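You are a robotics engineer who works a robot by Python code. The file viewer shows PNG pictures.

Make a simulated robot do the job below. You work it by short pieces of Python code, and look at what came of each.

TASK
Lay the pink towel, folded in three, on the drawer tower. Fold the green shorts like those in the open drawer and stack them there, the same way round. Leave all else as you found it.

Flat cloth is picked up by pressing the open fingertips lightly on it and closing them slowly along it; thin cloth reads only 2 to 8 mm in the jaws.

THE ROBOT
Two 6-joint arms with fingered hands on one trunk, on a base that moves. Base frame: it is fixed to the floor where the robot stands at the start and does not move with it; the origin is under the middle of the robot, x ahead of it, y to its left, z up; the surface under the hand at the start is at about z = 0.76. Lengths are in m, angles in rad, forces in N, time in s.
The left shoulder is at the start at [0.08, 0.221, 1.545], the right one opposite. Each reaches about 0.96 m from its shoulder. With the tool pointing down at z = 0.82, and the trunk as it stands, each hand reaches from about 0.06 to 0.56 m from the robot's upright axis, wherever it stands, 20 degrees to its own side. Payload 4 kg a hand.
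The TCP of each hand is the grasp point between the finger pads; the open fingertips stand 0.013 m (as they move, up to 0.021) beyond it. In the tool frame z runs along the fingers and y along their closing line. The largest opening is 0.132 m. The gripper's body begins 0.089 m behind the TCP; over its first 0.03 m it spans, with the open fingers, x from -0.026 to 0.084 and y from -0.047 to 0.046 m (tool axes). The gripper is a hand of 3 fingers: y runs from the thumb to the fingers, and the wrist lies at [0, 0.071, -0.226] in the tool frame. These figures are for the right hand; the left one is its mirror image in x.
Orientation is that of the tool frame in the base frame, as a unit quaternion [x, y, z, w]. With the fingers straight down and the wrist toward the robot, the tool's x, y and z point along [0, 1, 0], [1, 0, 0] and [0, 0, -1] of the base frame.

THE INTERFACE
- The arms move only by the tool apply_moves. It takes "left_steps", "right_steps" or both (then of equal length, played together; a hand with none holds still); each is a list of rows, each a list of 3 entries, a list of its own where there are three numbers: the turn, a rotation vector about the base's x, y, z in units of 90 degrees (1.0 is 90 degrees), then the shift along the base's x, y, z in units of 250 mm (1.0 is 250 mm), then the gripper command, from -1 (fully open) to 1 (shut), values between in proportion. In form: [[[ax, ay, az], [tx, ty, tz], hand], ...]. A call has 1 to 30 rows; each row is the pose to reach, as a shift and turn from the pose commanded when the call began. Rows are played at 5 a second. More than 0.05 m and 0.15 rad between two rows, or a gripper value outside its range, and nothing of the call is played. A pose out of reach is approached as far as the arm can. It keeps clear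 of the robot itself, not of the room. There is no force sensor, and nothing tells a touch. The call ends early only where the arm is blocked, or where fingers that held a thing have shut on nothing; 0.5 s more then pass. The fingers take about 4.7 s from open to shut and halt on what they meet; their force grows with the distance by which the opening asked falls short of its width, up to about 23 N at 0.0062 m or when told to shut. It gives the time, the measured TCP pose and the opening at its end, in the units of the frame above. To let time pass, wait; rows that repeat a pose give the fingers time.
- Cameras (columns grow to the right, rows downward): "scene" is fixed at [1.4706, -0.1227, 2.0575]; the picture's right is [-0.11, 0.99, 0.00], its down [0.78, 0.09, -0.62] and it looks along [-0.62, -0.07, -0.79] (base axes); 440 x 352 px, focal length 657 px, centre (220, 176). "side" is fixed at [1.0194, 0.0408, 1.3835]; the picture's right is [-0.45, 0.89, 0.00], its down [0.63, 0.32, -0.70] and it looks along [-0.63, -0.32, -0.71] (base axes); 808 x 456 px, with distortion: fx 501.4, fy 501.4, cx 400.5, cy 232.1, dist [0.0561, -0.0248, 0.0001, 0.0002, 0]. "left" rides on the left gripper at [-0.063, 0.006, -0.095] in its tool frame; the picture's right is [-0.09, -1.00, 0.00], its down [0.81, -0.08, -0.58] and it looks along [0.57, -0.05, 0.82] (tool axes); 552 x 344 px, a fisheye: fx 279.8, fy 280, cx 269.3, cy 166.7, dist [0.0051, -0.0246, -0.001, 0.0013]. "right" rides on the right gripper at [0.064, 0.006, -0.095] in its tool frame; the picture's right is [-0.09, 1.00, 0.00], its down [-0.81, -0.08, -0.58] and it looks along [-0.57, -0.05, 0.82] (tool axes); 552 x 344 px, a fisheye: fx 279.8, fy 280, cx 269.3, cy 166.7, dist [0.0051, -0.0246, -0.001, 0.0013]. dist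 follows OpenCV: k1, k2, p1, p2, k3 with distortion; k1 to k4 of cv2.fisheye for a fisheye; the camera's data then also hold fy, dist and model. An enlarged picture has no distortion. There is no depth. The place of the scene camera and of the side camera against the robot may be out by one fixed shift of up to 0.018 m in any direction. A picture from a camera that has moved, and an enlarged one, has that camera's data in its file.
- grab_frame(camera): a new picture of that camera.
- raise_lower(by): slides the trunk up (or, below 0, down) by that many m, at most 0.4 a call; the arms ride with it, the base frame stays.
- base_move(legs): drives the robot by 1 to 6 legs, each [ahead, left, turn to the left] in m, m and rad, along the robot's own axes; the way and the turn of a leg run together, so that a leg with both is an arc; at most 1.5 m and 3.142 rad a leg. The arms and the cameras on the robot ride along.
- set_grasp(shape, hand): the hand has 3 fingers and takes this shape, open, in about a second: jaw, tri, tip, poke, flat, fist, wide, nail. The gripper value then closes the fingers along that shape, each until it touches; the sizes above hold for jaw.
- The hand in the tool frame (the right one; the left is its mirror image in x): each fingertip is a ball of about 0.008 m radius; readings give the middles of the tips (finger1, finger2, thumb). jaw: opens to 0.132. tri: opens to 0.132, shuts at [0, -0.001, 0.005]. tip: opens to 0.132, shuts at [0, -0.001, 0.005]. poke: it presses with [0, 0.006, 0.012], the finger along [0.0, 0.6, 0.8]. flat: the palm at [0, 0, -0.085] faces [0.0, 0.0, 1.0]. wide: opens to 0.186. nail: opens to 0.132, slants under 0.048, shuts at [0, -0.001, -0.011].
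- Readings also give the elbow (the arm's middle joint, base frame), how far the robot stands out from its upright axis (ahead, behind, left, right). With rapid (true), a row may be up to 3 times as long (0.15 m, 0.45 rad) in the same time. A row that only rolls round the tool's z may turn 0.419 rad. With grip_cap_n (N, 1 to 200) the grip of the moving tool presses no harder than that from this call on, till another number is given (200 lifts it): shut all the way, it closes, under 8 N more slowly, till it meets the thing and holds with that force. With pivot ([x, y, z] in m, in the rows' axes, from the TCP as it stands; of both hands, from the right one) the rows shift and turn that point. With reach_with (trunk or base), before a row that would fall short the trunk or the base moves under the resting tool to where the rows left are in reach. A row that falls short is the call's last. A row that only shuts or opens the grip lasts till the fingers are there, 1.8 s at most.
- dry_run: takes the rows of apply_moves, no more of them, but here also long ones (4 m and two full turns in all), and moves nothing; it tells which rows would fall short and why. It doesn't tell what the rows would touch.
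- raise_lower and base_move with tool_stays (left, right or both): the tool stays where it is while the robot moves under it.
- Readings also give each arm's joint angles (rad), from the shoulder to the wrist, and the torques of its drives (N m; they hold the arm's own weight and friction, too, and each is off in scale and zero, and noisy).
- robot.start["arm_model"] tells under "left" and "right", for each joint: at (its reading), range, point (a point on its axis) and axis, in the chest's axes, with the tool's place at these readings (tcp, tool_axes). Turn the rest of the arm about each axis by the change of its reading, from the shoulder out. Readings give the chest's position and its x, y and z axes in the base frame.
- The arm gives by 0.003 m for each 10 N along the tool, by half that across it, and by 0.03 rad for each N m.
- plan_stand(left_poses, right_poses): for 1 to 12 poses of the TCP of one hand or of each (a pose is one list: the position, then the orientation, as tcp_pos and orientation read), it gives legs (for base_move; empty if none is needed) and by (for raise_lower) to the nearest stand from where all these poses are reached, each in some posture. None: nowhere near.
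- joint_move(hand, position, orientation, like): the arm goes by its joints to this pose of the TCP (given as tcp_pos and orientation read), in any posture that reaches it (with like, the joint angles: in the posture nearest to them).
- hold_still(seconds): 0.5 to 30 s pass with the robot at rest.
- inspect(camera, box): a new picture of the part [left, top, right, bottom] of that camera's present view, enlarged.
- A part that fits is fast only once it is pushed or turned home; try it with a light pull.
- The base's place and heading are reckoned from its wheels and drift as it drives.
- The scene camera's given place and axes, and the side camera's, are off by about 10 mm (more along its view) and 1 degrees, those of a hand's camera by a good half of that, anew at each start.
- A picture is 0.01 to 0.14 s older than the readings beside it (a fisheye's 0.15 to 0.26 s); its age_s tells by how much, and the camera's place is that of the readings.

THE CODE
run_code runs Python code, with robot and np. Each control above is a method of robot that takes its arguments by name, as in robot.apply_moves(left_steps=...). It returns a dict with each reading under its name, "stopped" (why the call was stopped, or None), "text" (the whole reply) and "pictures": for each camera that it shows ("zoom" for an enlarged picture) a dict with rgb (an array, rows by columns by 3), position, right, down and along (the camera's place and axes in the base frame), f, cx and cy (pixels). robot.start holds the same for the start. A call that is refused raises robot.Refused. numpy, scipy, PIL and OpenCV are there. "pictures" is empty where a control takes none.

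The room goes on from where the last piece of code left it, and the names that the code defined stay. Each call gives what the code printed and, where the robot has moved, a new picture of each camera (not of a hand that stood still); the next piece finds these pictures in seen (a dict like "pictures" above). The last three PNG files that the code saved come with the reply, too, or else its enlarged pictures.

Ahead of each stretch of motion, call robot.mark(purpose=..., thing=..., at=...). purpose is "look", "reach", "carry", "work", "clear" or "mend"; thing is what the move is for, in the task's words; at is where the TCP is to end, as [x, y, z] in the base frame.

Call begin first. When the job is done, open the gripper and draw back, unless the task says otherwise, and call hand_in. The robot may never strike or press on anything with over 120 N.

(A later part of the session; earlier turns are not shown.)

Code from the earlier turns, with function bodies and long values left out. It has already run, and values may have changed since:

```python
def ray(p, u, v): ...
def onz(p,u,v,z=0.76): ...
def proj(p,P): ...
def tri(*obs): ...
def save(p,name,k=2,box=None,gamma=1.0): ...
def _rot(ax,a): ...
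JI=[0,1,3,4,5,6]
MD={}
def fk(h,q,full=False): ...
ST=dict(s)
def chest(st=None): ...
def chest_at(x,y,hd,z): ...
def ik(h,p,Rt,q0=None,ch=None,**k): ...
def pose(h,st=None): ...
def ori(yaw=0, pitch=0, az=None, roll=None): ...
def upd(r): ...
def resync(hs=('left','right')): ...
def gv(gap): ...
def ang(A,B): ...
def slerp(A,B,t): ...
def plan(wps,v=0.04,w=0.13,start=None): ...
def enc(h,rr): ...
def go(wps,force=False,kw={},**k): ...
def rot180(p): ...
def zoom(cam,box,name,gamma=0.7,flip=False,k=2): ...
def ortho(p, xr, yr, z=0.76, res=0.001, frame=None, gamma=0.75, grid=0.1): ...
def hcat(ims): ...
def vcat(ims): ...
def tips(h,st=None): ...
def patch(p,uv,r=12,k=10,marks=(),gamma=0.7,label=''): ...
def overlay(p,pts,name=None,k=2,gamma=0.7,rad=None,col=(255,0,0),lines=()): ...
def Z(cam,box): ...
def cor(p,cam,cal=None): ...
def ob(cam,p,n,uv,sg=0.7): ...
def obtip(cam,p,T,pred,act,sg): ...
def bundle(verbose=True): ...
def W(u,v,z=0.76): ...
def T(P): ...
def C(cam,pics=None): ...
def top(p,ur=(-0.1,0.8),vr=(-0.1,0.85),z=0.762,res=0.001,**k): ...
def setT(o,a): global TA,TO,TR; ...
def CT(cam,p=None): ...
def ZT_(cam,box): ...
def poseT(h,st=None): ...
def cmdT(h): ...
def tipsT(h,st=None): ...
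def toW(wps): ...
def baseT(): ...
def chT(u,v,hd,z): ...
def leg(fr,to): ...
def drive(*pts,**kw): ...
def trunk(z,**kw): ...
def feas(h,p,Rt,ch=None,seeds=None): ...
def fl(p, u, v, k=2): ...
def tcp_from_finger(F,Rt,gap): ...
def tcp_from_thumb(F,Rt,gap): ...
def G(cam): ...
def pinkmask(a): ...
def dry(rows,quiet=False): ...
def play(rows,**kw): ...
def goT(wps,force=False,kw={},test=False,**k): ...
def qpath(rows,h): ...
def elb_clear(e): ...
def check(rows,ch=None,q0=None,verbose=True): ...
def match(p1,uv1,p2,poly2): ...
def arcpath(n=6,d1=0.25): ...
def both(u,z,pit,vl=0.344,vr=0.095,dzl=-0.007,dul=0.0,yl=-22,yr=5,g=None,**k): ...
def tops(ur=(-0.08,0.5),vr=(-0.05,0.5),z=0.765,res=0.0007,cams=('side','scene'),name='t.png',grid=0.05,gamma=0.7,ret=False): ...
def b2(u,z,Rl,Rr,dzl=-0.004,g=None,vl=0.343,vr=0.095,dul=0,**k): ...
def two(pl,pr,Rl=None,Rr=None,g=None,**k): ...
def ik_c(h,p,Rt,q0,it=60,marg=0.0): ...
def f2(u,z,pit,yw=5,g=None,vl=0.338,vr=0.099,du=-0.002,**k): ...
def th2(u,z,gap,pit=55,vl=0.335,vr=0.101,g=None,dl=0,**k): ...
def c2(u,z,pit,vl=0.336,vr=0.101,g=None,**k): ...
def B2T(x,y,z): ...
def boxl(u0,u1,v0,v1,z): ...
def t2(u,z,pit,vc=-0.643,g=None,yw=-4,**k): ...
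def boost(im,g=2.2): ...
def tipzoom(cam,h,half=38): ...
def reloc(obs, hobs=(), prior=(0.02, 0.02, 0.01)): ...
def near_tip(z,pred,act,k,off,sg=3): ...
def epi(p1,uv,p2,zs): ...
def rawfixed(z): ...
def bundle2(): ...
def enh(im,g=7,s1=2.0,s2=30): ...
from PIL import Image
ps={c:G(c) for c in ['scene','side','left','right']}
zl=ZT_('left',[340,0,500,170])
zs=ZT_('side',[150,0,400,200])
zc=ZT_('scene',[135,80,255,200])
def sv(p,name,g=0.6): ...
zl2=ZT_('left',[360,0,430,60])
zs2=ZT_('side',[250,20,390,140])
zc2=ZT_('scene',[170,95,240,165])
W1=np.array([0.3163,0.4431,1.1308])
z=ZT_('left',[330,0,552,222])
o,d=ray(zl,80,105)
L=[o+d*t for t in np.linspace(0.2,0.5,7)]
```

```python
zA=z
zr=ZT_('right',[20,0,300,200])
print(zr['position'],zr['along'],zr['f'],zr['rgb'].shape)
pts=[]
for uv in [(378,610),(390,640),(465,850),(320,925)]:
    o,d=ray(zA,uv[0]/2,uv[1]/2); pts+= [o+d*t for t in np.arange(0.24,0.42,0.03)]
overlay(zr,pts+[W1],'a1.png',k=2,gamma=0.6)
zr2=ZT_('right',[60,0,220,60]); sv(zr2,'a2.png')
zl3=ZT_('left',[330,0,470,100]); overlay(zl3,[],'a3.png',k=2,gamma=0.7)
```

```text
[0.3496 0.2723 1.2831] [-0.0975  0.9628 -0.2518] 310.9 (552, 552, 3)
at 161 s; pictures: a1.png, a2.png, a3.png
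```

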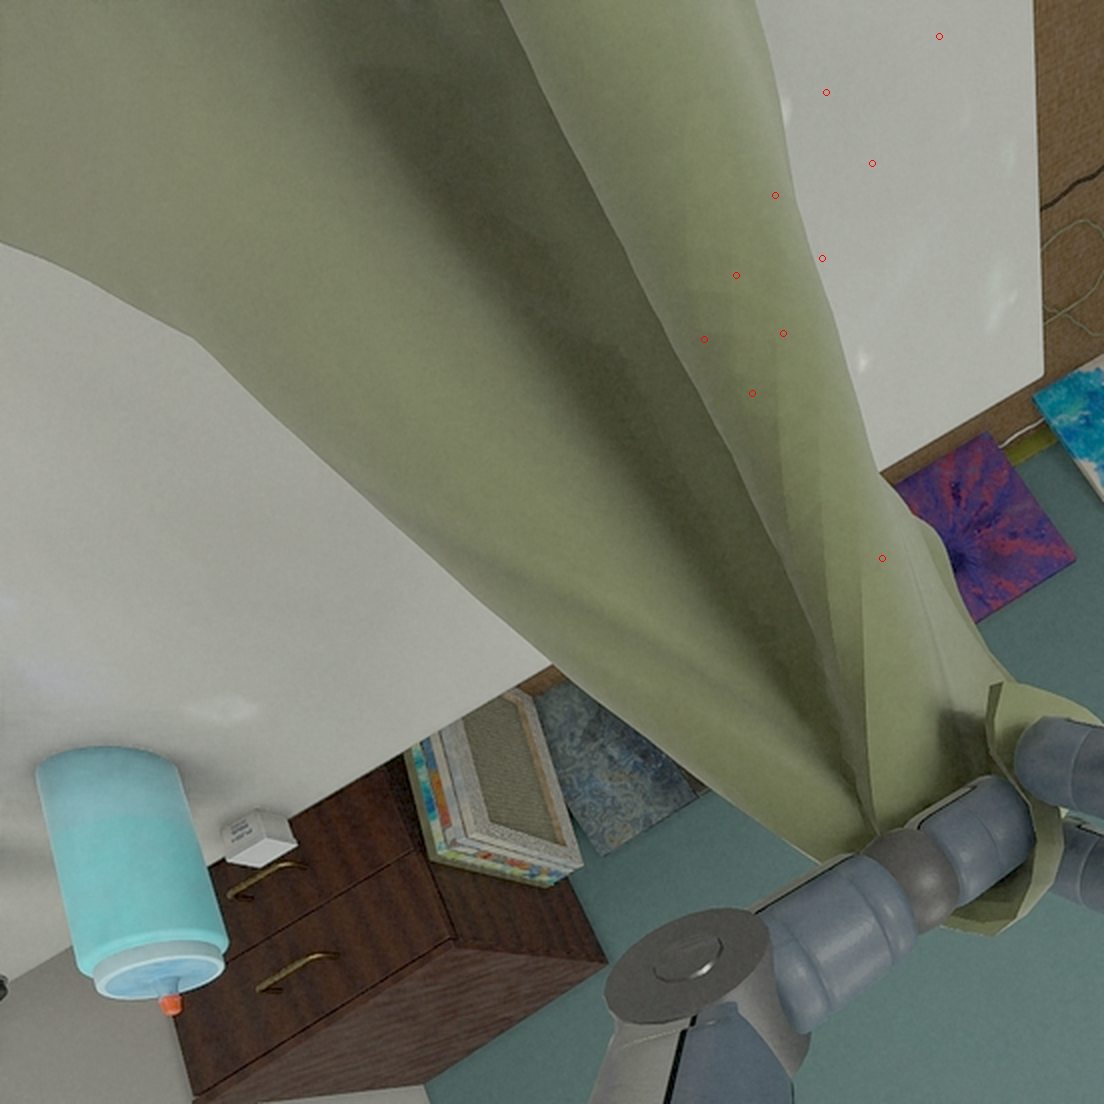

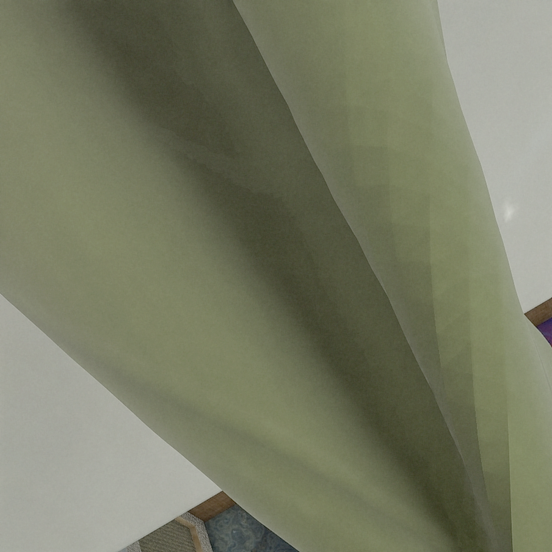

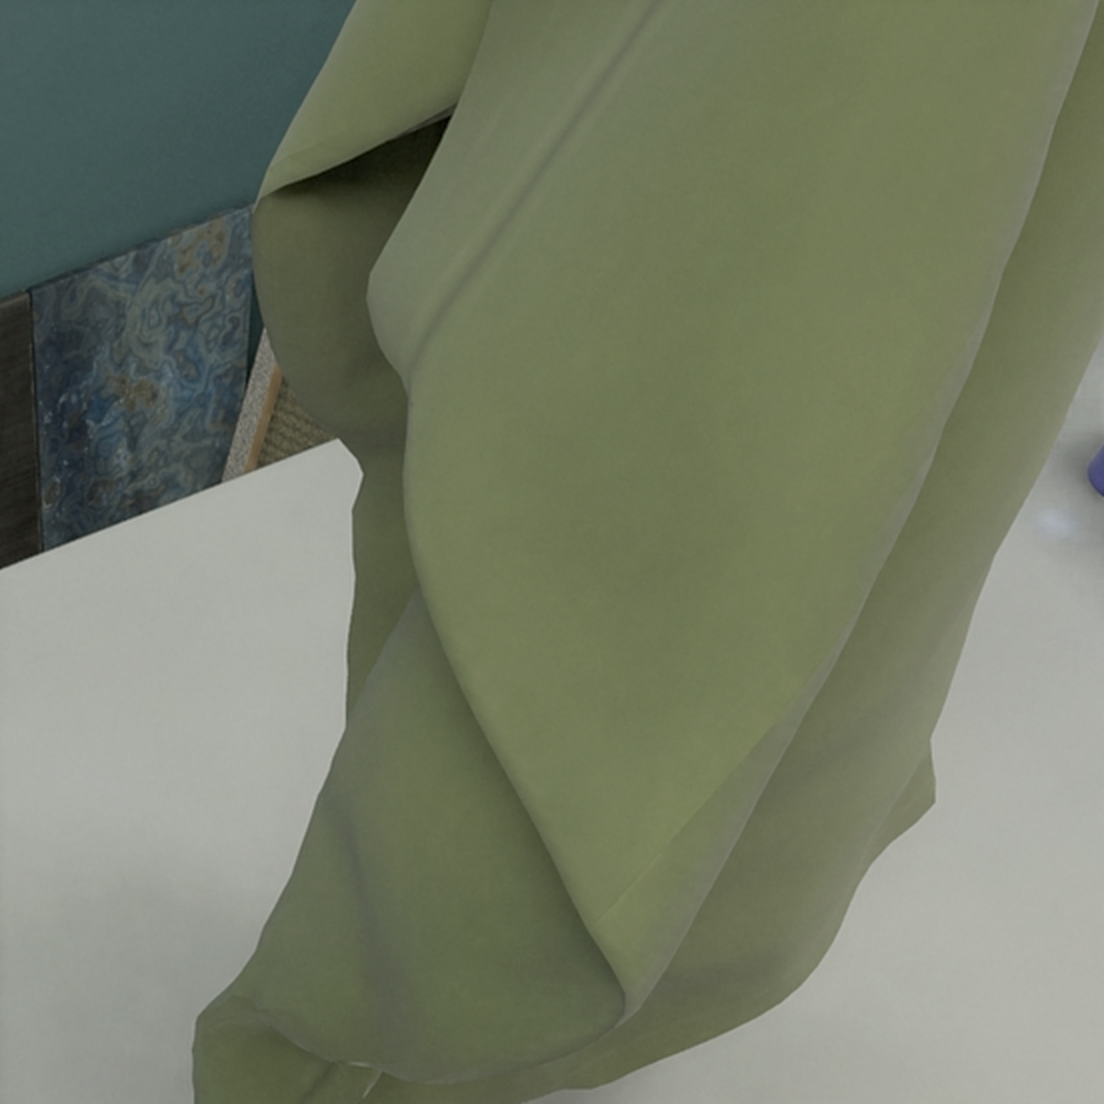

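```python
pr,Rr=poseT('right')
def Rz(d): return _rot([0,0,1],np.radians(d))
def path_ok(h,p,Rt):
    rows=plan(toW([{h:(p,Rt,None)}])); q=np.array(ST[h+'_joint angles']); mm=9; ec=9; bad=0
    for (pp,RR,g) in rows[h]:
        q,ep,er=ik(h,pp,RR,q,None); bad+= (ep>0.003 or er>0.02)
        rg=MD[h]['rg']; ec=min(ec,elb_clear(fk(h,q,True)[2][2]))
    mm=np.minimum(q-rg[:,0],rg[:,1]-q)[JI].min()
    return bad,round(mm,2),round(ec,3),q.round(2)
print(MD['right']['rg'],JI, ST['right_joint angles'])
for pos in [(0.336,0.384,1.25),(0.33,0.28,1.25),(0.33,0.2,1.25)]:
  for th in (30,60,80):
    for (pit,az) in [(49,122+th),(60,150),(70,150),(60,170),(75,170)]:
        print(pos,th,pit,az,path_ok('right',pos,ori(168+th,pit,az)))
```

```text
[[-1.8675  1.8675]
 [-1.1519  2.1642]
 [ 0.      0.    ]
 [ 0.0349  2.5656]
 [-2.8623  2.8623]
 [-2.0071  2.0071]
 [-3.002   3.002 ]] [0, 1, 3, 4, 5, 6] [-0.532, 0.33, 0.0, 1.969, -0.517, -1.923, -0.869]
(0.336, 0.384, 1.25) 30 49 152 (np.int64(0), np.float64(0.27), np.float64(0.27), array([-0.35,  0.33,  0.  ,  1.96, -0.17, -1.74, -1.37]))
(0.336, 0.384, 1.25) 30 60 150 (np.int64(0), np.float64(0.48), np.float64(0.253), array([-0.31,  0.22,  0.  ,  2.01, -0.07, -1.52, -1.3 ]))
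(0.336, 0.384, 1.25) 30 70 150 (np.int64(0), np.float64(0.54), np.float64(0.229), array([-0.27,  0.13,  0.  ,  2.02,  0.05, -1.32, -1.26]))
(0.336, 0.384, 1.25) 30 60 170 (np.int64(0), np.float64(0.26), np.float64(0.271), array([-0.2 ,  0.37,  0.  ,  1.83,  0.24, -1.75, -1.4 ]))
(0.336, 0.384, 1.25) 30 75 170 (np.int64(0), np.float64(0.47), np.float64(0.264), array([-0.12,  0.28,  0.  ,  1.81,  0.49, -1.53, -1.41]))
(0.336, 0.384, 1.25) 60 49 182 (np.int64(0), np.float64(0.33), np.float64(0.27), array([-0.22,  0.44,  0.  ,  1.78,  0.19, -1.67, -1.88]))
(0.336, 0.384, 1.25) 60 60 150 (np.int64(0), np.float64(0.52), np.float64(0.224), array([-0.32,  0.13,  0.  ,  2.05, -0.1 , -1.13, -1.69]))
(0.336, 0.384, 1.25) 60 70 150 (np.int64(0), np.float64(0.54), np.float64(0.204), array([-0.29,  0.05,  0.  ,  2.03, -0.01, -0.91, -1.63]))
(0.336, 0.384, 1.25) 60 60 170 (np.int64(0), np.float64(0.61), np.float64(0.257), array([-0.19,  0.28,  0.  ,  1.91,  0.26, -1.39, -1.81]))
(0.336, 0.384, 1.25) 60 75 170 (np.int64(0), np.float64(0.71), np.float64(0.239), array([-0.13,  0.19,  0.  ,  1.86,  0.51, -1.16, -1.83]))
(0.336, 0.384, 1.25) 80 49 202 (np.int64(0), np.float64(0.32), np.float64(0.27), array([-0.19,  0.55,  0.  ,  1.59,  0.38, -1.69, -2.2 ]))
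(0.336, 0.384, 1.25) 80 60 150 (np.int64(0), np.float64(0.53), np.float64(0.21), array([-0.3 ,  0.08,  0.  ,  2.04, -0.01, -0.86, -2.01]))
(0.336, 0.384, 1.25) 80 70 150 (np.int64(0), np.float64(0.56), np.float64(0.193), array([-0.27,  0.01,  0.  ,  2.  ,  0.09, -0.62, -1.98]))
(0.336, 0.384, 1.25) 80 60 170 (np.int64(0), np.float64(0.65), np.float64(0.241), array([-0.18,  0.22,  0.  ,  1.92,  0.37, -1.15, -2.14]))
(0.336, 0.384, 1.25) 80 75 170 (np.int64(0), np.float64(0.71), np.float64(0.221), array([-0.12,  0.15,  0.  ,  1.85,  0.64, -0.92, -2.2 ]))
(0.33, 0.28, 1.25) 30 49 152 (np.int64(0), np.float64(0.16), np.float64(0.216), array([-0.47,  0.13,  0.  ,  2.25, -0.24, -1.84, -1.3 ]))
(0.33, 0.28, 1.25) 30 60 150 (np.int64(0), np.float64(0.27), np.float64(0.185), array([-0.44, -0.  ,  0.  ,  2.3 , -0.15, -1.59, -1.21]))
(0.33, 0.28, 1.25) 30 70 150 (np.int64(0), np.float64(0.27), np.float64(0.164), array([-0.39, -0.11,  0.  ,  2.3 , -0.05, -1.35, -1.16]))
(0.33, 0.28, 1.25) 30 60 170 (np.int64(0), np.float64(0.17), np.float64(0.233), array([-0.27,  0.15,  0.  ,  2.16,  0.21, -1.84, -1.32]))
(0.33, 0.28, 1.25) 30 75 170 (np.int64(0), np.float64(0.43), np.float64(0.203), array([-0.18,  0.04,  0.  ,  2.13,  0.46, -1.58, -1.33]))
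(0.33, 0.28, 1.25) 60 49 182 (np.int64(0), np.float64(0.22), np.float64(0.249), array([-0.3 ,  0.22,  0.  ,  2.12,  0.15, -1.78, -1.8 ]))
(0.33, 0.28, 1.25) 60 60 150 (np.int64(0), np.float64(0.25), np.float64(0.163), array([-0.46, -0.11,  0.  ,  2.31, -0.23, -1.18, -1.57]))
(0.33, 0.28, 1.25) 60 70 150 (np.int64(0), np.float64(0.28), np.float64(0.15), array([-0.42, -0.2 ,  0.  ,  2.29, -0.17, -0.92, -1.49]))
(0.33, 0.28, 1.25) 60 60 170 (np.int64(0), np.float64(0.35), np.float64(0.201), array([-0.28,  0.04,  0.  ,  2.22,  0.2 , -1.45, -1.73]))
(0.33, 0.28, 1.25) 60 75 170 (np.int64(0), np.float64(0.4), np.float64(0.175), array([-0.19, -0.06,  0.  ,  2.17,  0.45, -1.18, -1.75]))
(0.33, 0.28, 1.25) 80 49 202 (np.int64(0), np.float64(0.2), np.float64(0.258), array([-0.25,  0.32,  0.  ,  1.97,  0.35, -1.81, -2.1 ]))
(0.33, 0.28, 1.25) 80 60 150 (np.int64(0), np.float64(0.27), np.float64(0.154), array([-0.43, -0.17,  0.  ,  2.3 , -0.17, -0.88, -1.86]))
(0.33, 0.28, 1.25) 80 70 150 (np.int64(0), np.float64(0.31), np.float64(0.146), array([-0.4 , -0.24,  0.  ,  2.25, -0.14, -0.62, -1.77]))
(0.33, 0.28, 1.25) 80 60 170 (np.int64(0), np.float64(0.34), np.float64(0.184), array([-0.26, -0.02,  0.  ,  2.22,  0.29, -1.19, -2.05]))
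(0.33, 0.28, 1.25) 80 75 170 (np.int64(0), np.float64(0.42), np.float64(0.161), array([-0.18, -0.12,  0.  ,  2.15,  0.56, -0.91, -2.11]))
(0.33, 0.2, 1.25) 30 49 152 (np.int64(0), np.float64(0.11), np.float64(0.174), array([-0.61, -0.03,  0.  ,  2.45, -0.31, -1.9 , -1.22]))
(0.33, 0.2, 1.25) 30 60 150 (np.int64(0), np.float64(0.08), np.float64(0.157), array([-0.58, -0.19,  0.  ,  2.48, -0.24, -1.62, -1.1 ]))
(0.33, 0.2, 1.25) 30 70 150 (np.int64(0), np.float64(0.09), np.float64(0.153), array([-0.54, -0.31,  0.  ,  2.47, -0.16, -1.34, -1.03]))
(0.33, 0.2, 1.25) 30 60 170 (np.int64(0), np.float64(0.14), np.float64(0.179), array([-0.35, -0.04,  0.  ,  2.38,  0.18, -1.86, -1.25]))
(0.33, 0.2, 1.25) 30 75 170 (np.int64(0), np.float64(0.22), np.float64(0.15), array([-0.24, -0.17,  0.  ,  2.35,  0.43, -1.57, -1.28]))
(0.33, 0.2, 1.25) 60 49 182 (np.int64(0), np.float64(0.17), np.float64(0.2), array([-0.38,  0.05,  0.  ,  2.35,  0.11, -1.83, -1.73]))
(0.33, 0.2, 1.25) 60 60 150 (np.int64(0), np.float64(0.08), np.float64(0.157), array([-0.62, -0.3 ,  0.  ,  2.48, -0.37, -1.19, -1.43]))
(0.33, 0.2, 1.25) 60 70 150 (np.int64(0), np.float64(0.12), np.float64(0.156), array([-0.58, -0.4 ,  0.  ,  2.44, -0.36, -0.92, -1.3 ]))
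(0.33, 0.2, 1.25) 60 60 170 (np.int64(0), np.float64(0.14), np.float64(0.155), array([-0.36, -0.15,  0.  ,  2.42,  0.13, -1.45, -1.66]))
(0.33, 0.2, 1.25) 60 75 170 (np.int64(0), np.float64(0.2), np.float64(0.134), array([-0.26, -0.28,  0.  ,  2.36,  0.39, -1.14, -1.7 ]))
(0.33, 0.2, 1.25) 80 49 202 (np.int64(0), np.float64(0.14), np.float64(0.231), array([-0.31,  0.15,  0.  ,  2.22,  0.33, -1.87, -2.03]))
(0.33, 0.2, 1.25) 80 60 150 (np.int64(0), np.float64(0.1), np.float64(0.157), array([-0.6 , -0.37,  0.  ,  2.46, -0.38, -0.88, -1.67]))
(0.33, 0.2, 1.25) 80 70 150 (np.int64(0), np.float64(0.16), np.float64(0.157), array([-0.57, -0.45,  0.  ,  2.4 , -0.43, -0.61, -1.49]))
(0.33, 0.2, 1.25) 80 60 170 (np.int64(0), np.float64(0.14), np.float64(0.144), array([-0.35, -0.23,  0.  ,  2.42,  0.21, -1.16, -1.97]))
(0.33, 0.2, 1.25) 80 75 170 (np.int64(0), np.float64(0.23), np.float64(0.13), array([-0.25, -0.33,  0.  ,  2.34,  0.5 , -0.86, -2.06]))
at 161 s; pictures: none, as the robot has not moved
```

```python
for pos in [(0.35,0.255,1.07),(0.33,0.30,1.07),(0.35,0.2,1.07)]:
  for ph in (0,15,30,45):
    for pit in (60,75,90):
        print(pos,ph,pit,path_ok('left',pos,ori(90+ph,pit,ph)))
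```

```text
(0.35, 0.255, 1.07) 0 60 (np.int64(6), np.float64(0.0), np.float64(0.099), array([-0.09,  0.16,  0.  ,  1.34,  1.05, -2.01, -0.02]))
(0.35, 0.255, 1.07) 0 75 (np.int64(6), np.float64(0.0), np.float64(0.099), array([-0.04,  0.21,  0.  ,  1.14,  1.18, -2.01, -0.25]))
(0.35, 0.255, 1.07) 0 90 (np.int64(7), np.float64(0.0), np.float64(0.097), array([ 0.02,  0.91,  0.  ,  0.33,  0.92, -2.01, -1.15]))
(0.35, 0.255, 1.07) 15 60 (np.int64(2), np.float64(0.0), np.float64(0.096), array([-0.02,  0.08,  0.  ,  1.51,  1.13, -2.01,  0.16]))
(0.35, 0.255, 1.07) 15 75 (np.int64(2), np.float64(0.0), np.float64(0.095), array([ 0.04,  0.09,  0.  ,  1.34,  1.27, -2.01, -0.09]))
(0.35, 0.255, 1.07) 15 90 (np.int64(2), np.float64(0.0), np.float64(0.094), array([ 0.05,  0.14,  0.  ,  1.11,  1.4 , -2.01, -0.37]))
(0.35, 0.255, 1.07) 30 60 (np.int64(0), np.float64(0.17), np.float64(0.091), array([-0.  , -0.05,  0.  ,  1.67,  1.18, -1.84,  0.3 ]))
(0.35, 0.255, 1.07) 30 75 (np.int64(0), np.float64(0.2), np.float64(0.089), array([ 0.05, -0.05,  0.  ,  1.51,  1.33, -1.81,  0.01]))
(0.35, 0.255, 1.07) 30 90 (np.int64(0), np.float64(0.18), np.float64(0.087), array([ 0.07, -0.01,  0.  ,  1.29,  1.49, -1.83, -0.3 ]))
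(0.35, 0.255, 1.07) 45 60 (np.int64(0), np.float64(0.46), np.float64(0.084), array([-0.05, -0.18,  0.  ,  1.8 ,  1.17, -1.55,  0.42]))
(0.35, 0.255, 1.07) 45 75 (np.int64(0), np.float64(0.5), np.float64(0.082), array([ 0.  , -0.2 ,  0.  ,  1.66,  1.38, -1.5 ,  0.07]))
(0.35, 0.255, 1.07) 45 90 (np.int64(0), np.float64(0.48), np.float64(0.08), array([ 0.02, -0.17,  0.  ,  1.45,  1.58, -1.53, -0.29]))
(0.33, 0.3, 1.07) 0 60 (np.int64(6), np.float64(0.0), np.float64(0.104), array([ 0.01,  0.88,  0.  ,  0.33,  0.75, -2.01, -0.59]))
(0.33, 0.3, 1.07) 0 75 (np.int64(6), np.float64(0.0), np.float64(0.104), array([ 0.05,  0.91,  0.  ,  0.33,  0.83, -2.01, -0.84]))
(0.33, 0.3, 1.07) 0 90 (np.int64(7), np.float64(0.0), np.float64(0.102), array([ 0.03,  0.61,  0.  ,  0.33,  1.08, -2.01, -0.8 ]))
(0.33, 0.3, 1.07) 15 60 (np.int64(3), np.float64(0.0), np.float64(0.102), array([ 0.02,  0.2 ,  0.  ,  1.35,  1.11, -2.01,  0.1 ]))
(0.33, 0.3, 1.07) 15 75 (np.int64(2), np.float64(0.0), np.float64(0.102), array([ 0.07,  0.23,  0.  ,  1.16,  1.24, -2.01, -0.15]))
(0.33, 0.3, 1.07) 15 90 (np.int64(2), np.float64(0.0), np.float64(0.099), array([ 0.08,  0.3 ,  0.  ,  0.88,  1.35, -2.01, -0.45]))
(0.33, 0.3, 1.07) 30 60 (np.int64(0), np.float64(0.13), np.float64(0.098), array([ 0.04,  0.08,  0.  ,  1.53,  1.17, -1.87,  0.27]))
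(0.33, 0.3, 1.07) 30 75 (np.int64(0), np.float64(0.16), np.float64(0.096), array([ 0.1 ,  0.08,  0.  ,  1.37,  1.32, -1.85, -0.02]))
(0.33, 0.3, 1.07) 30 90 (np.int64(0), np.float64(0.14), np.float64(0.094), array([ 0.11,  0.12,  0.  ,  1.13,  1.47, -1.86, -0.33]))
(0.33, 0.3, 1.07) 45 60 (np.int64(0), np.float64(0.4), np.float64(0.091), array([ 0.01, -0.06,  0.  ,  1.69,  1.18, -1.6 ,  0.4 ]))
(0.33, 0.3, 1.07) 45 75 (np.int64(0), np.float64(0.45), np.float64(0.089), array([ 0.06, -0.08,  0.  ,  1.55,  1.37, -1.56,  0.06]))
(0.33, 0.3, 1.07) 45 90 (np.int64(0), np.float64(0.43), np.float64(0.087), array([ 0.07, -0.05,  0.  ,  1.33,  1.57, -1.58, -0.29]))
(0.35, 0.2, 1.07) 0 60 (np.int64(7), np.float64(0.0), np.float64(0.094), array([-0.11, -0.01,  0.  ,  1.56,  1.07, -2.01,  0.04]))
(0.35, 0.2, 1.07) 0 75 (np.int64(7), np.float64(0.0), np.float64(0.094), array([-0.06,  0.02,  0.  ,  1.4 ,  1.22, -2.01, -0.17]))
(0.35, 0.2, 1.07) 0 90 (np.int64(8), np.float64(0.0), np.float64(0.093), array([-0.05,  0.06,  0.  ,  1.19,  1.35, -2.01, -0.39]))
(0.35, 0.2, 1.07) 15 60 (np.int64(3), np.float64(0.0), np.float64(0.09), array([-0.02, -0.07,  0.  ,  1.68,  1.14, -2.01,  0.19]))
(0.35, 0.2, 1.07) 15 75 (np.int64(3), np.float64(0.0), np.float64(0.09), array([ 0.04, -0.06,  0.  ,  1.52,  1.28, -2.01, -0.07]))
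(0.35, 0.2, 1.07) 15 90 (np.int64(3), np.float64(0.0), np.float64(0.088), array([ 0.05, -0.02,  0.  ,  1.3 ,  1.42, -2.01, -0.33]))
(0.35, 0.2, 1.07) 30 60 (np.int64(0), np.float64(0.17), np.float64(0.084), array([ 0.  , -0.19,  0.  ,  1.81,  1.17, -1.84,  0.3 ]))
(0.35, 0.2, 1.07) 30 75 (np.int64(0), np.float64(0.19), np.float64(0.083), array([ 0.07, -0.2 ,  0.  ,  1.66,  1.33, -1.82,  0.  ]))
(0.35, 0.2, 1.07) 30 90 (np.int64(0), np.float64(0.16), np.float64(0.082), array([ 0.09, -0.16,  0.  ,  1.44,  1.48, -1.85, -0.3 ]))
(0.35, 0.2, 1.07) 45 60 (np.int64(0), np.float64(0.47), np.float64(0.073), array([-0.06, -0.33,  0.  ,  1.92,  1.17, -1.53,  0.4 ]))
(0.35, 0.2, 1.07) 45 75 (np.int64(0), np.float64(0.5), np.float64(0.069), array([ 0.01, -0.35,  0.  ,  1.78,  1.38, -1.5 ,  0.04]))
(0.35, 0.2, 1.07) 45 90 (np.int64(0), np.float64(0.47), np.float64(0.066), array([ 0.03, -0.31,  0.  ,  1.57,  1.58, -1.54, -0.31]))
at 161 s; pictures: none, as the robot has not moved
```

```python
pr,Rr=cmdT('right')
Rl0=ori(130,75,40)
for th,pos in [(105,(0.33,0.34,1.27)),(105,(0.33,0.34,1.25)),(105,(0.33,0.32,1.27))]:
    wps=[{'right':(np.array(pos),Rz(th)@Rr,None),'left':((0.215,0.19,1.11),Rl0,None),'w':0.12}]
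    rows=goT(wps,test=True)
```

```text
left 16 rows; bad [(10, 0.004, 0.01), (11, 0.007, 0.02), (12, 0.009, 0.03), (13, 0.012, 0.04)] 6 maxjump 0.03 margin 0.0 elbow 0.086 q [ 0.46 -0.27  0.    1.83  1.33 -2.01  0.05]
right 16 rows; bad [] 0 maxjump 0.11 margin 0.14 elbow 0.269 q [-0.22  0.63  0.    1.52  0.54 -1.84 -2.51]
DRY: left hand would fall short: row 11, 12, 13, 14, 15, 16 (row 11: joint 5 at its end (1 is at the shoulder); short by 0.007 m and 0.052 rad; the last pose is in reach with the trunk moved by -0.35 m; with reach_with the robot looks for a place from which the rows are in reach)
left 16 rows; bad [(10, 0.004, 0.01), (11, 0.007, 0.02), (12, 0.009, 0.03), (13, 0.012, 0.04)] 6 maxjump 0.03 margin 0.0 elbow 0.086 q [ 0.46 -0.27  0.    1.83  1.33 -2.01  0.05]
right 16 rows; bad [] 0 maxjump 0.11 margin 0.14 elbow 0.268 q [-0.22  0.61  0.    1.5   0.53 -1.8  -2.54]
DRY: left hand would fall short: row 11, 12, 13, 14, 15, 16 (row 11: joint 5 at its end (1 is at the shoulder); short by 0.007 m and 0.052 rad; the last pose is in reach with the trunk moved by -0.35 m; with reach_with the robot looks for a place from which the rows are in reach)
left 16 rows; bad [(10, 0.004, 0.01), (11, 0.007, 0.02), (12, 0.009, 0.03), (13, 0.012, 0.04)] 6 maxjump 0.03 margin 0.0 elbow 0.086 q [ 0.46 -0.27  0.    1.83  1.33 -2.01  0.05]
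right 16 rows; bad [] 0 maxjump 0.11 margin 0.13 elbow 0.268 q [-0.23  0.58  0.    1.6   0.54 -1.87 -2.49]
DRY: left hand would fall short: row 11, 12, 13, 14, 15, 16 (row 11: joint 5 at its end (1 is at the shoulder); short by 0.007 m and 0.052 rad; the last pose is in reach with the trunk moved by -0.35 m; with reach_with the robot looks for a place from which the rows are in reach)
at 161 s; pictures: scene, side
```

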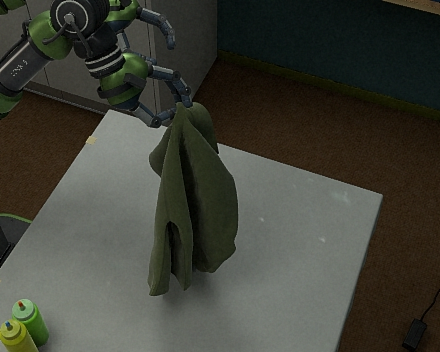

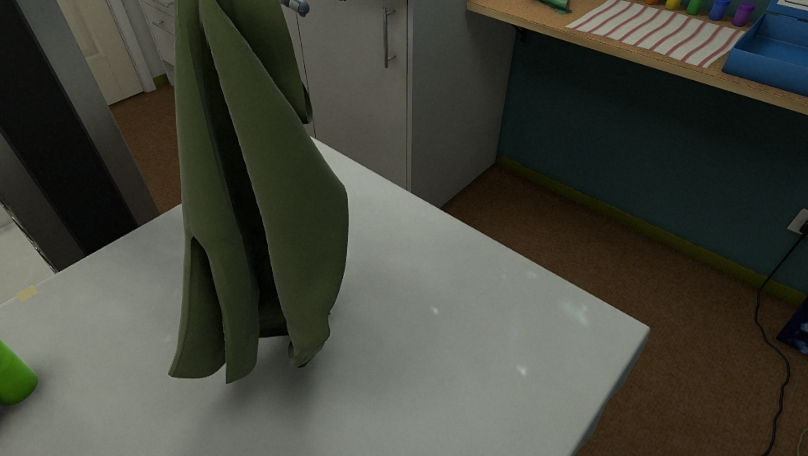

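```python
Rl0=ori(138,75,48)
wps=[{'right':(np.array((0.37,0.34,1.27)),Rz(105)@Rr,None),'left':((0.262,0.175,1.11),Rl0,None),'w':0.11}]
rows=plan(toW(wps)); ok,_=check(rows)
if ok and dry(rows):
    robot.mark(purpose='reach',thing='green shorts',at=W(0.262,0.175,1.11).tolist())
    play(rows); upd(robot.hold_still(seconds=1.5))
    zB=ZT_('left',[170,0,390,200]); overlay(zB,[],'a1.png',k=2,gamma=0.6)
```

```text
left 17 rows; bad [] 0 maxjump 0.02 margin 0.16 elbow 0.06 q [ 0.39 -0.41  0.    1.94  1.35 -1.84  0.07]
right 17 rows; bad [] 0 maxjump 0.11 margin 0.12 elbow 0.269 q [-0.15  0.61  0.    1.56  0.56 -1.88 -2.56]
DRY: every row is in reach
left [0.2623 0.175  1.1109] err [ 0.0003 -0.      0.0009] 0.01 gap 0.0399 t 165.7 tips(tool) [[-0.012, 0.0283, 0.0049], [0.012, 0.0277, 0.0049], [0.0004, -0.0293, 0.0039]]
right [0.3704 0.3393 1.2709] err [ 0.0004 -0.0007  0.0009] 0.003 gap 0.0092 t 165.7 tips(tool) [[0.0118, 0.0054, 0.0026], [-0.0113, 0.0074, 0.0031], [-0.0007, -0.0071, 0.0]]
at 168 s; pictures: scene, right, left, side, a1.png
```

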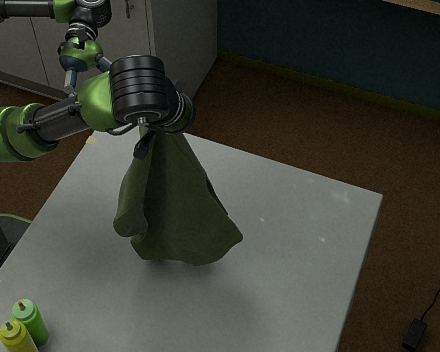

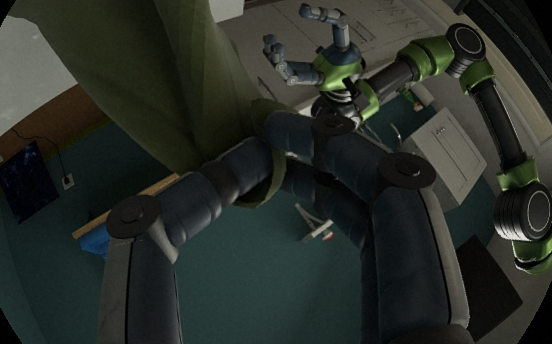

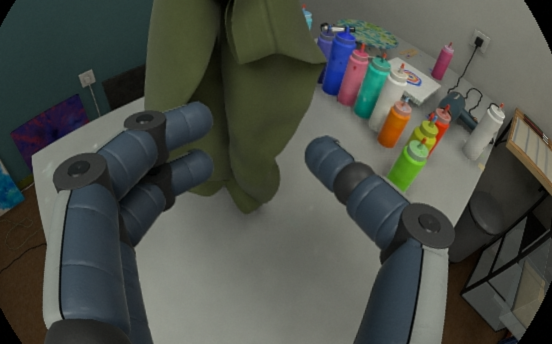

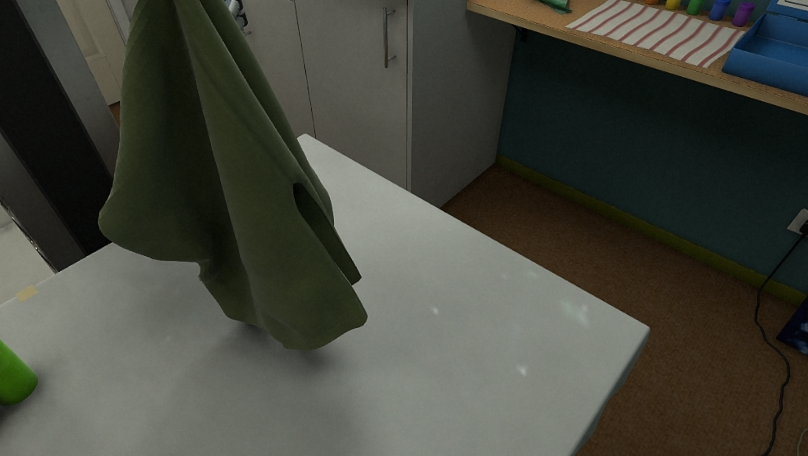

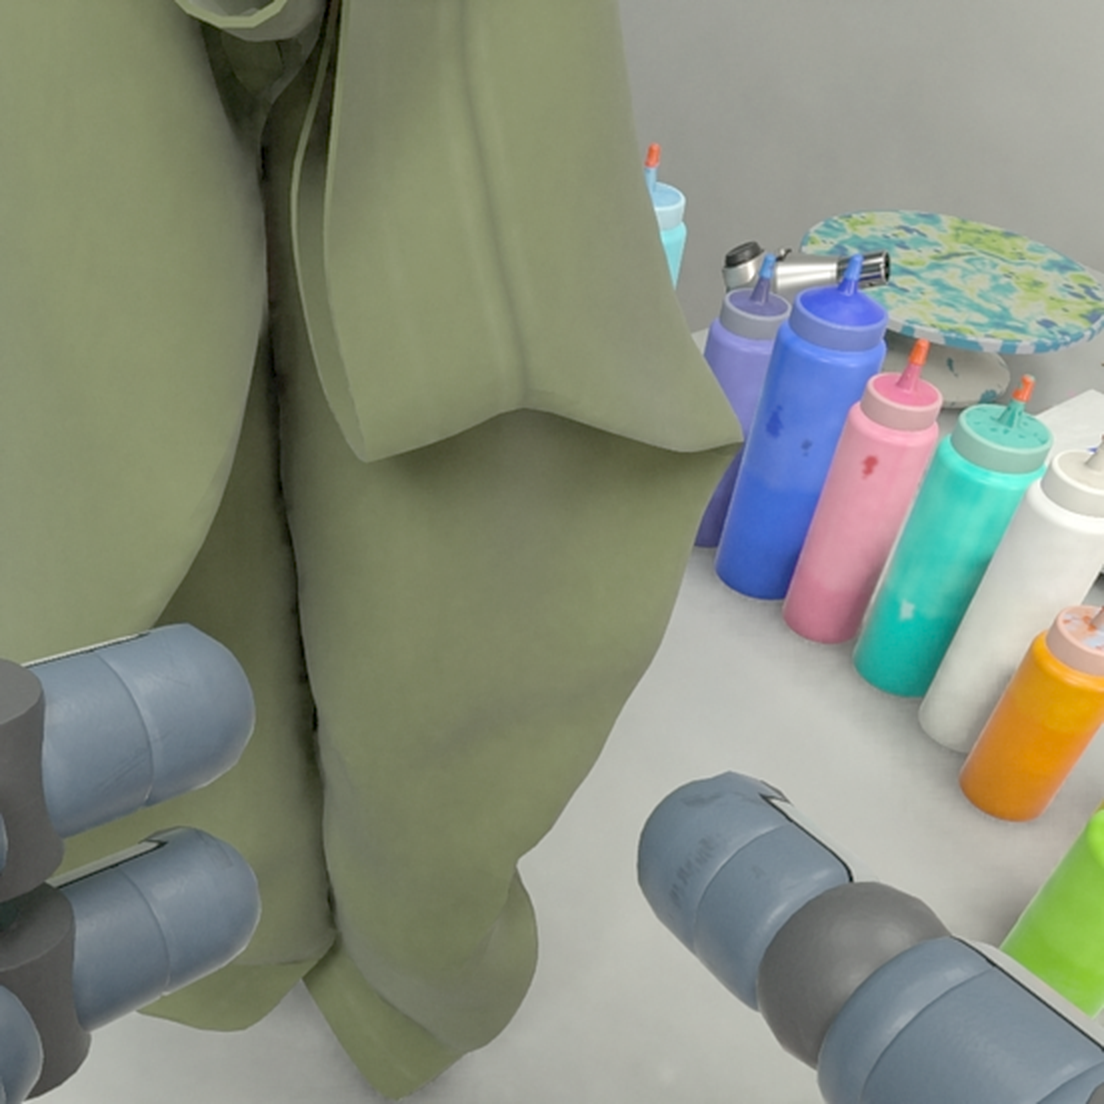

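```python
Pn=poseT('right')[0]; Po=np.array([0.3358,0.384,1.2504])
def moved(p,Rm,Po,Pn):
    q=dict(p); q['position']=Pn+Rm@(p['position']-Po)
    for k in('right','down','along'): q[k]=Rm@p[k]
    return q
zl3m=moved(zl3,Rz(105),Po,Pn)
W2,r=tri((zl3m,368/2,290/2),(zB,366/2,460/2)); print(W2,r)
S2,r=tri((zl3m,408/2,385/2),(zB,522/2,408/2)); print(S2,r)
B2,r=tri((zl3m,625/2,1000/2),(zB,742/2,440/2)); print(B2,r)
print(np.linalg.norm(W2-S2),np.linalg.norm(W2-Pn))
zC=ZT_('left',[130,0,410,120]); overlay(zC,[W2,S2,Pn+Rz(105)@(W1-Po)],'a1.png',k=2,gamma=0.6)
zr=ZT_('right',[100,0,400,100]); overlay(zr,[W2,S2,Pn+Rz(105)@(W1-Po)],'a2.png',k=2,gamma=0.6)
```

```text
[0.3432 0.2958 1.0732] [0.0033, 0.0033]
[0.3818 0.2913 1.0765] [0.0036, 0.0036]
[0.4941 0.3091 1.0284] [0.0033, 0.0033]
0.03909535644733531 0.20413831774975197
at 172 s; pictures: a1.png, a2.png
```

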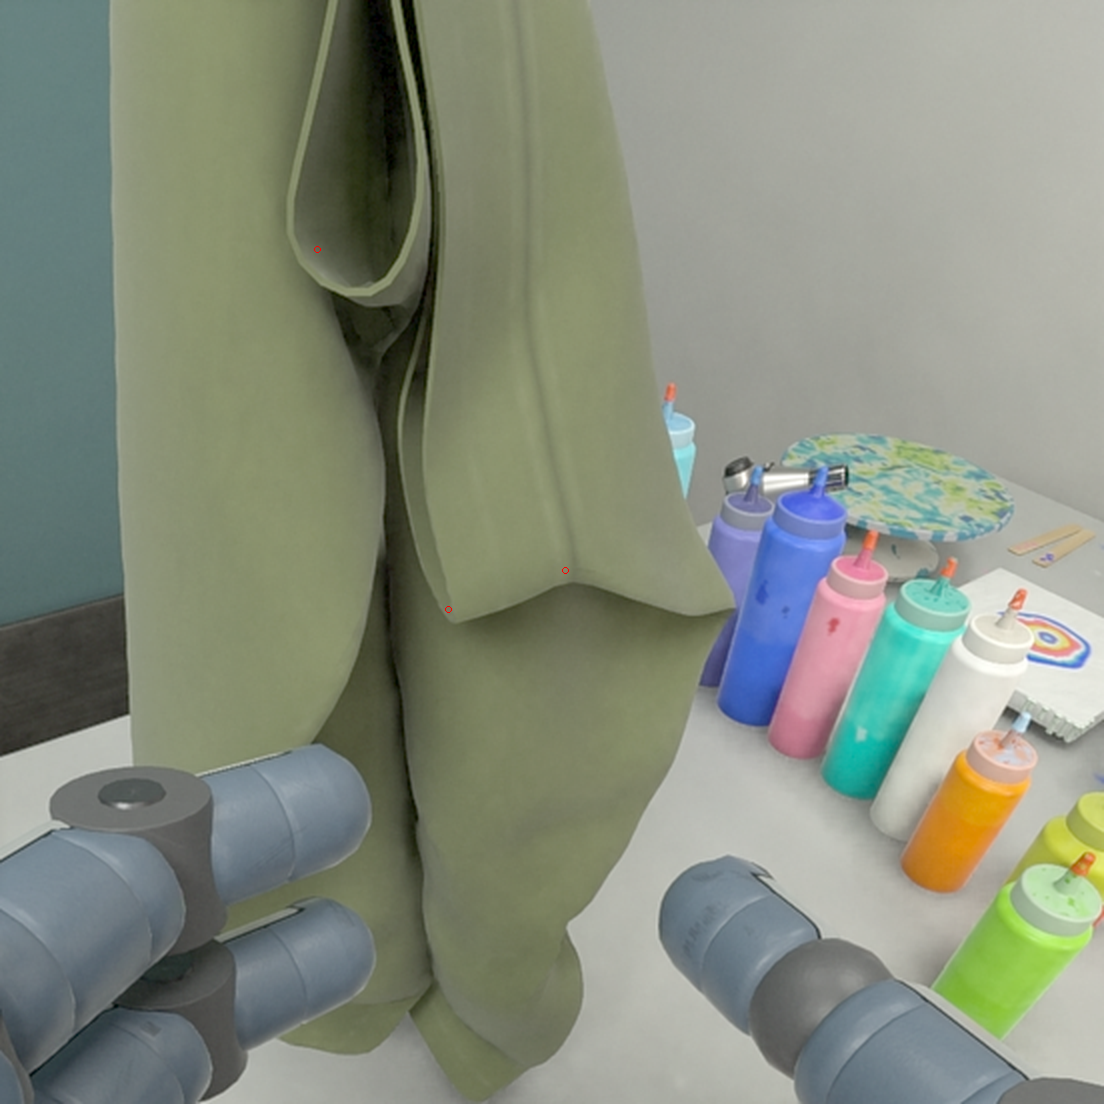

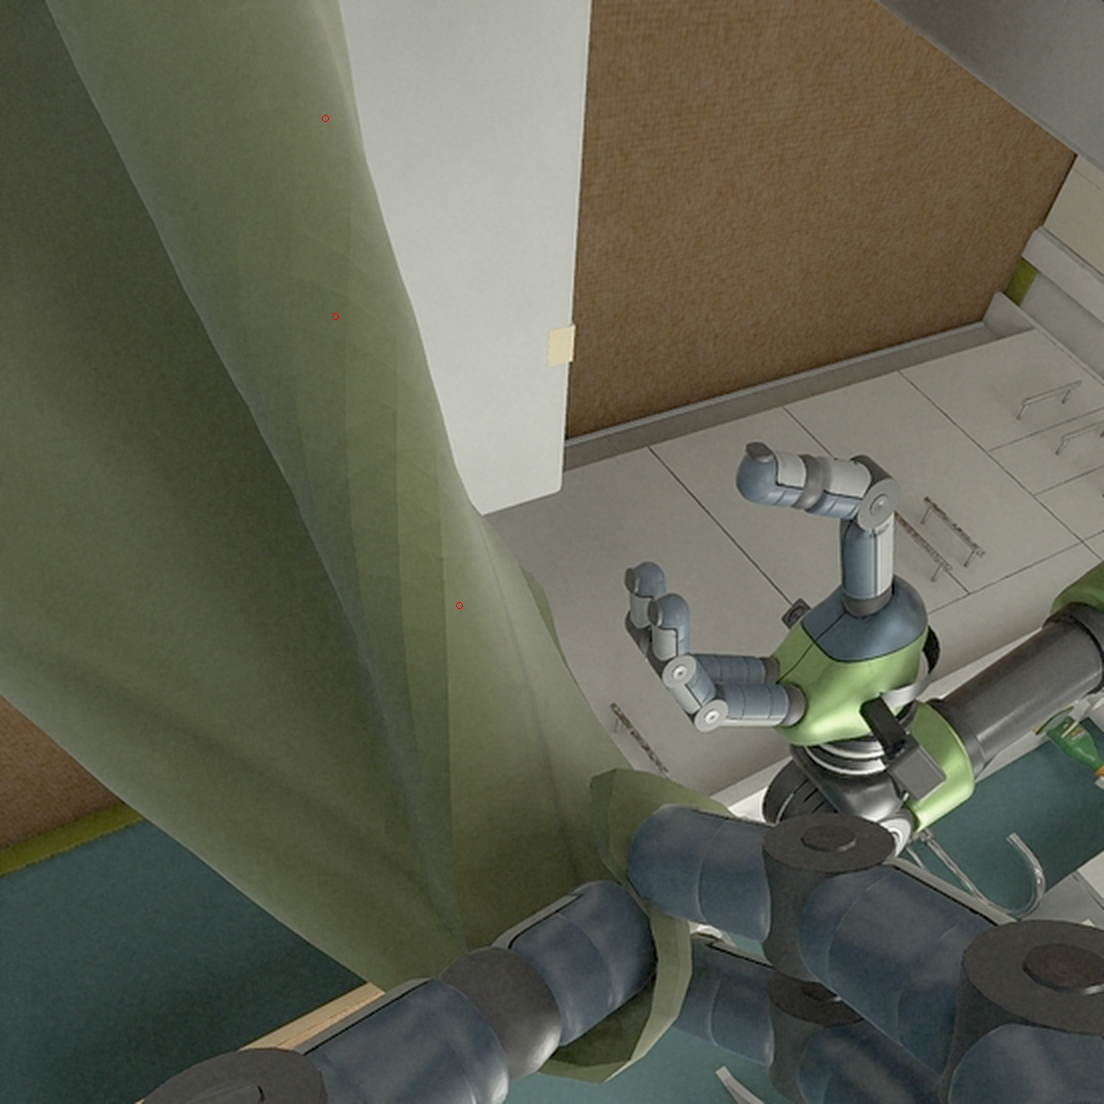

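```python
Rg=ori(42+115,92,42); print(Rg.round(2))
gap=0.036
F0=np.array([0.316,0.286,1.090]); F1=np.array([0.333,0.309,1.091]); F2=np.array([0.358,0.314,1.092])
P0,P1,P2=[tcp_from_finger(F,Rg,gap) for F in (F0,F1,F2)]
print(P0,P1,P2)
rows=goT([{'left':(P0,Rg,gv(gap)),'v':0.025},{'left':(P1,None,None)},{'left':(P2,None,None)}],test=True)
overlay(zC,[F0,F1,F2],'a1.png',k=2,gamma=0.6,rad=0.009);
```

```text
[[ 0.31 -0.6   0.74]
 [-0.29  0.68  0.67]
 [-0.91 -0.42  0.03]]
[0.3278 0.2649 1.1008] [0.3448 0.2879 1.1018] [0.3698 0.2929 1.1028]
left 7 rows; bad [] 0 maxjump 0.13 margin 0.2 elbow 0.082 q [-0.04 -0.05  0.    1.31  1.89 -1.57  0.  ]
DRY: every row is in reach
at 172 s; pictures: scene, side, a1.png
```

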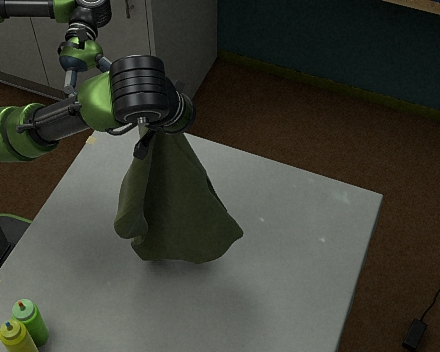

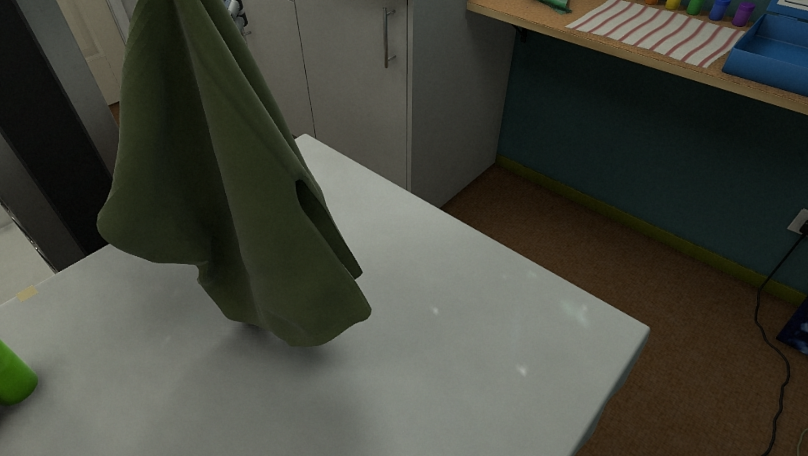

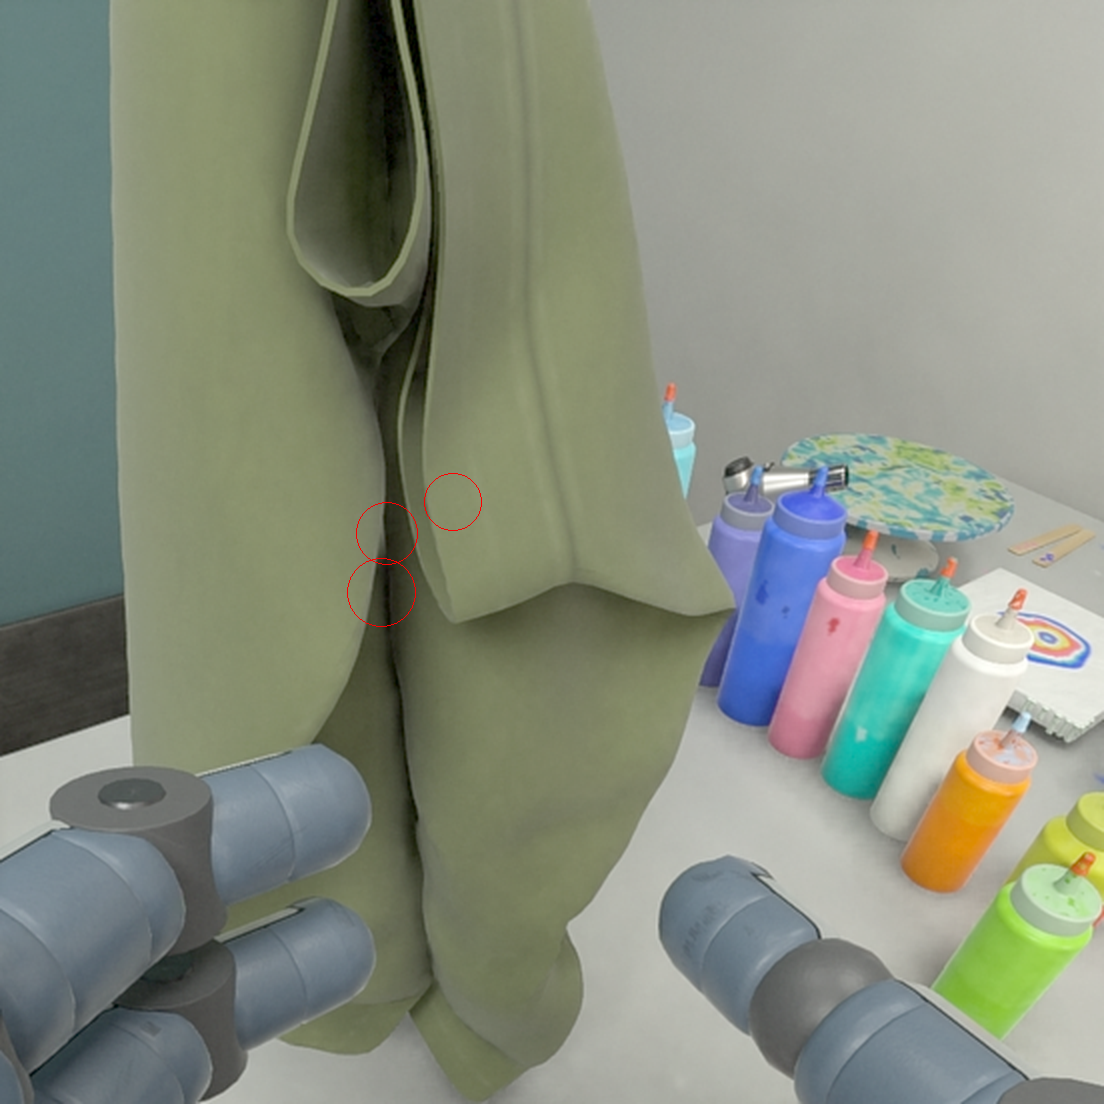

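```python
Rg=ori(35+115,92,35)
F0=np.array([0.312,0.276,1.090]); P0=tcp_from_finger(F0,Rg,gap)
robot.mark(purpose='reach',thing='green shorts',at=W(*tcp_from_finger(F2,Rg,gap)).tolist())
goT([{'left':(P0,Rg,gv(gap)),'v':0.022}])
zD=ZT_('left',[150,10,370,230]); overlay(zD,[W2,S2],'a1.png',k=2,gamma=0.6);
```

```text
left 5 rows; bad [] 0 maxjump 0.15 margin 0.16 elbow 0.084 q [ 0.14 -0.07  0.    1.33  1.8  -1.85  0.08]
left [0.3218 0.2529 1.1021] err [ 0.0007 -0.0007  0.0013] 0.002 gap 0.0366 t 173.1 tips(tool) [[-0.0116, 0.0255, 0.0043], [0.0124, 0.0265, 0.0052], [-0.0007, -0.0276, 0.0044]]
at 174 s; pictures: scene, left, side, a1.png
```

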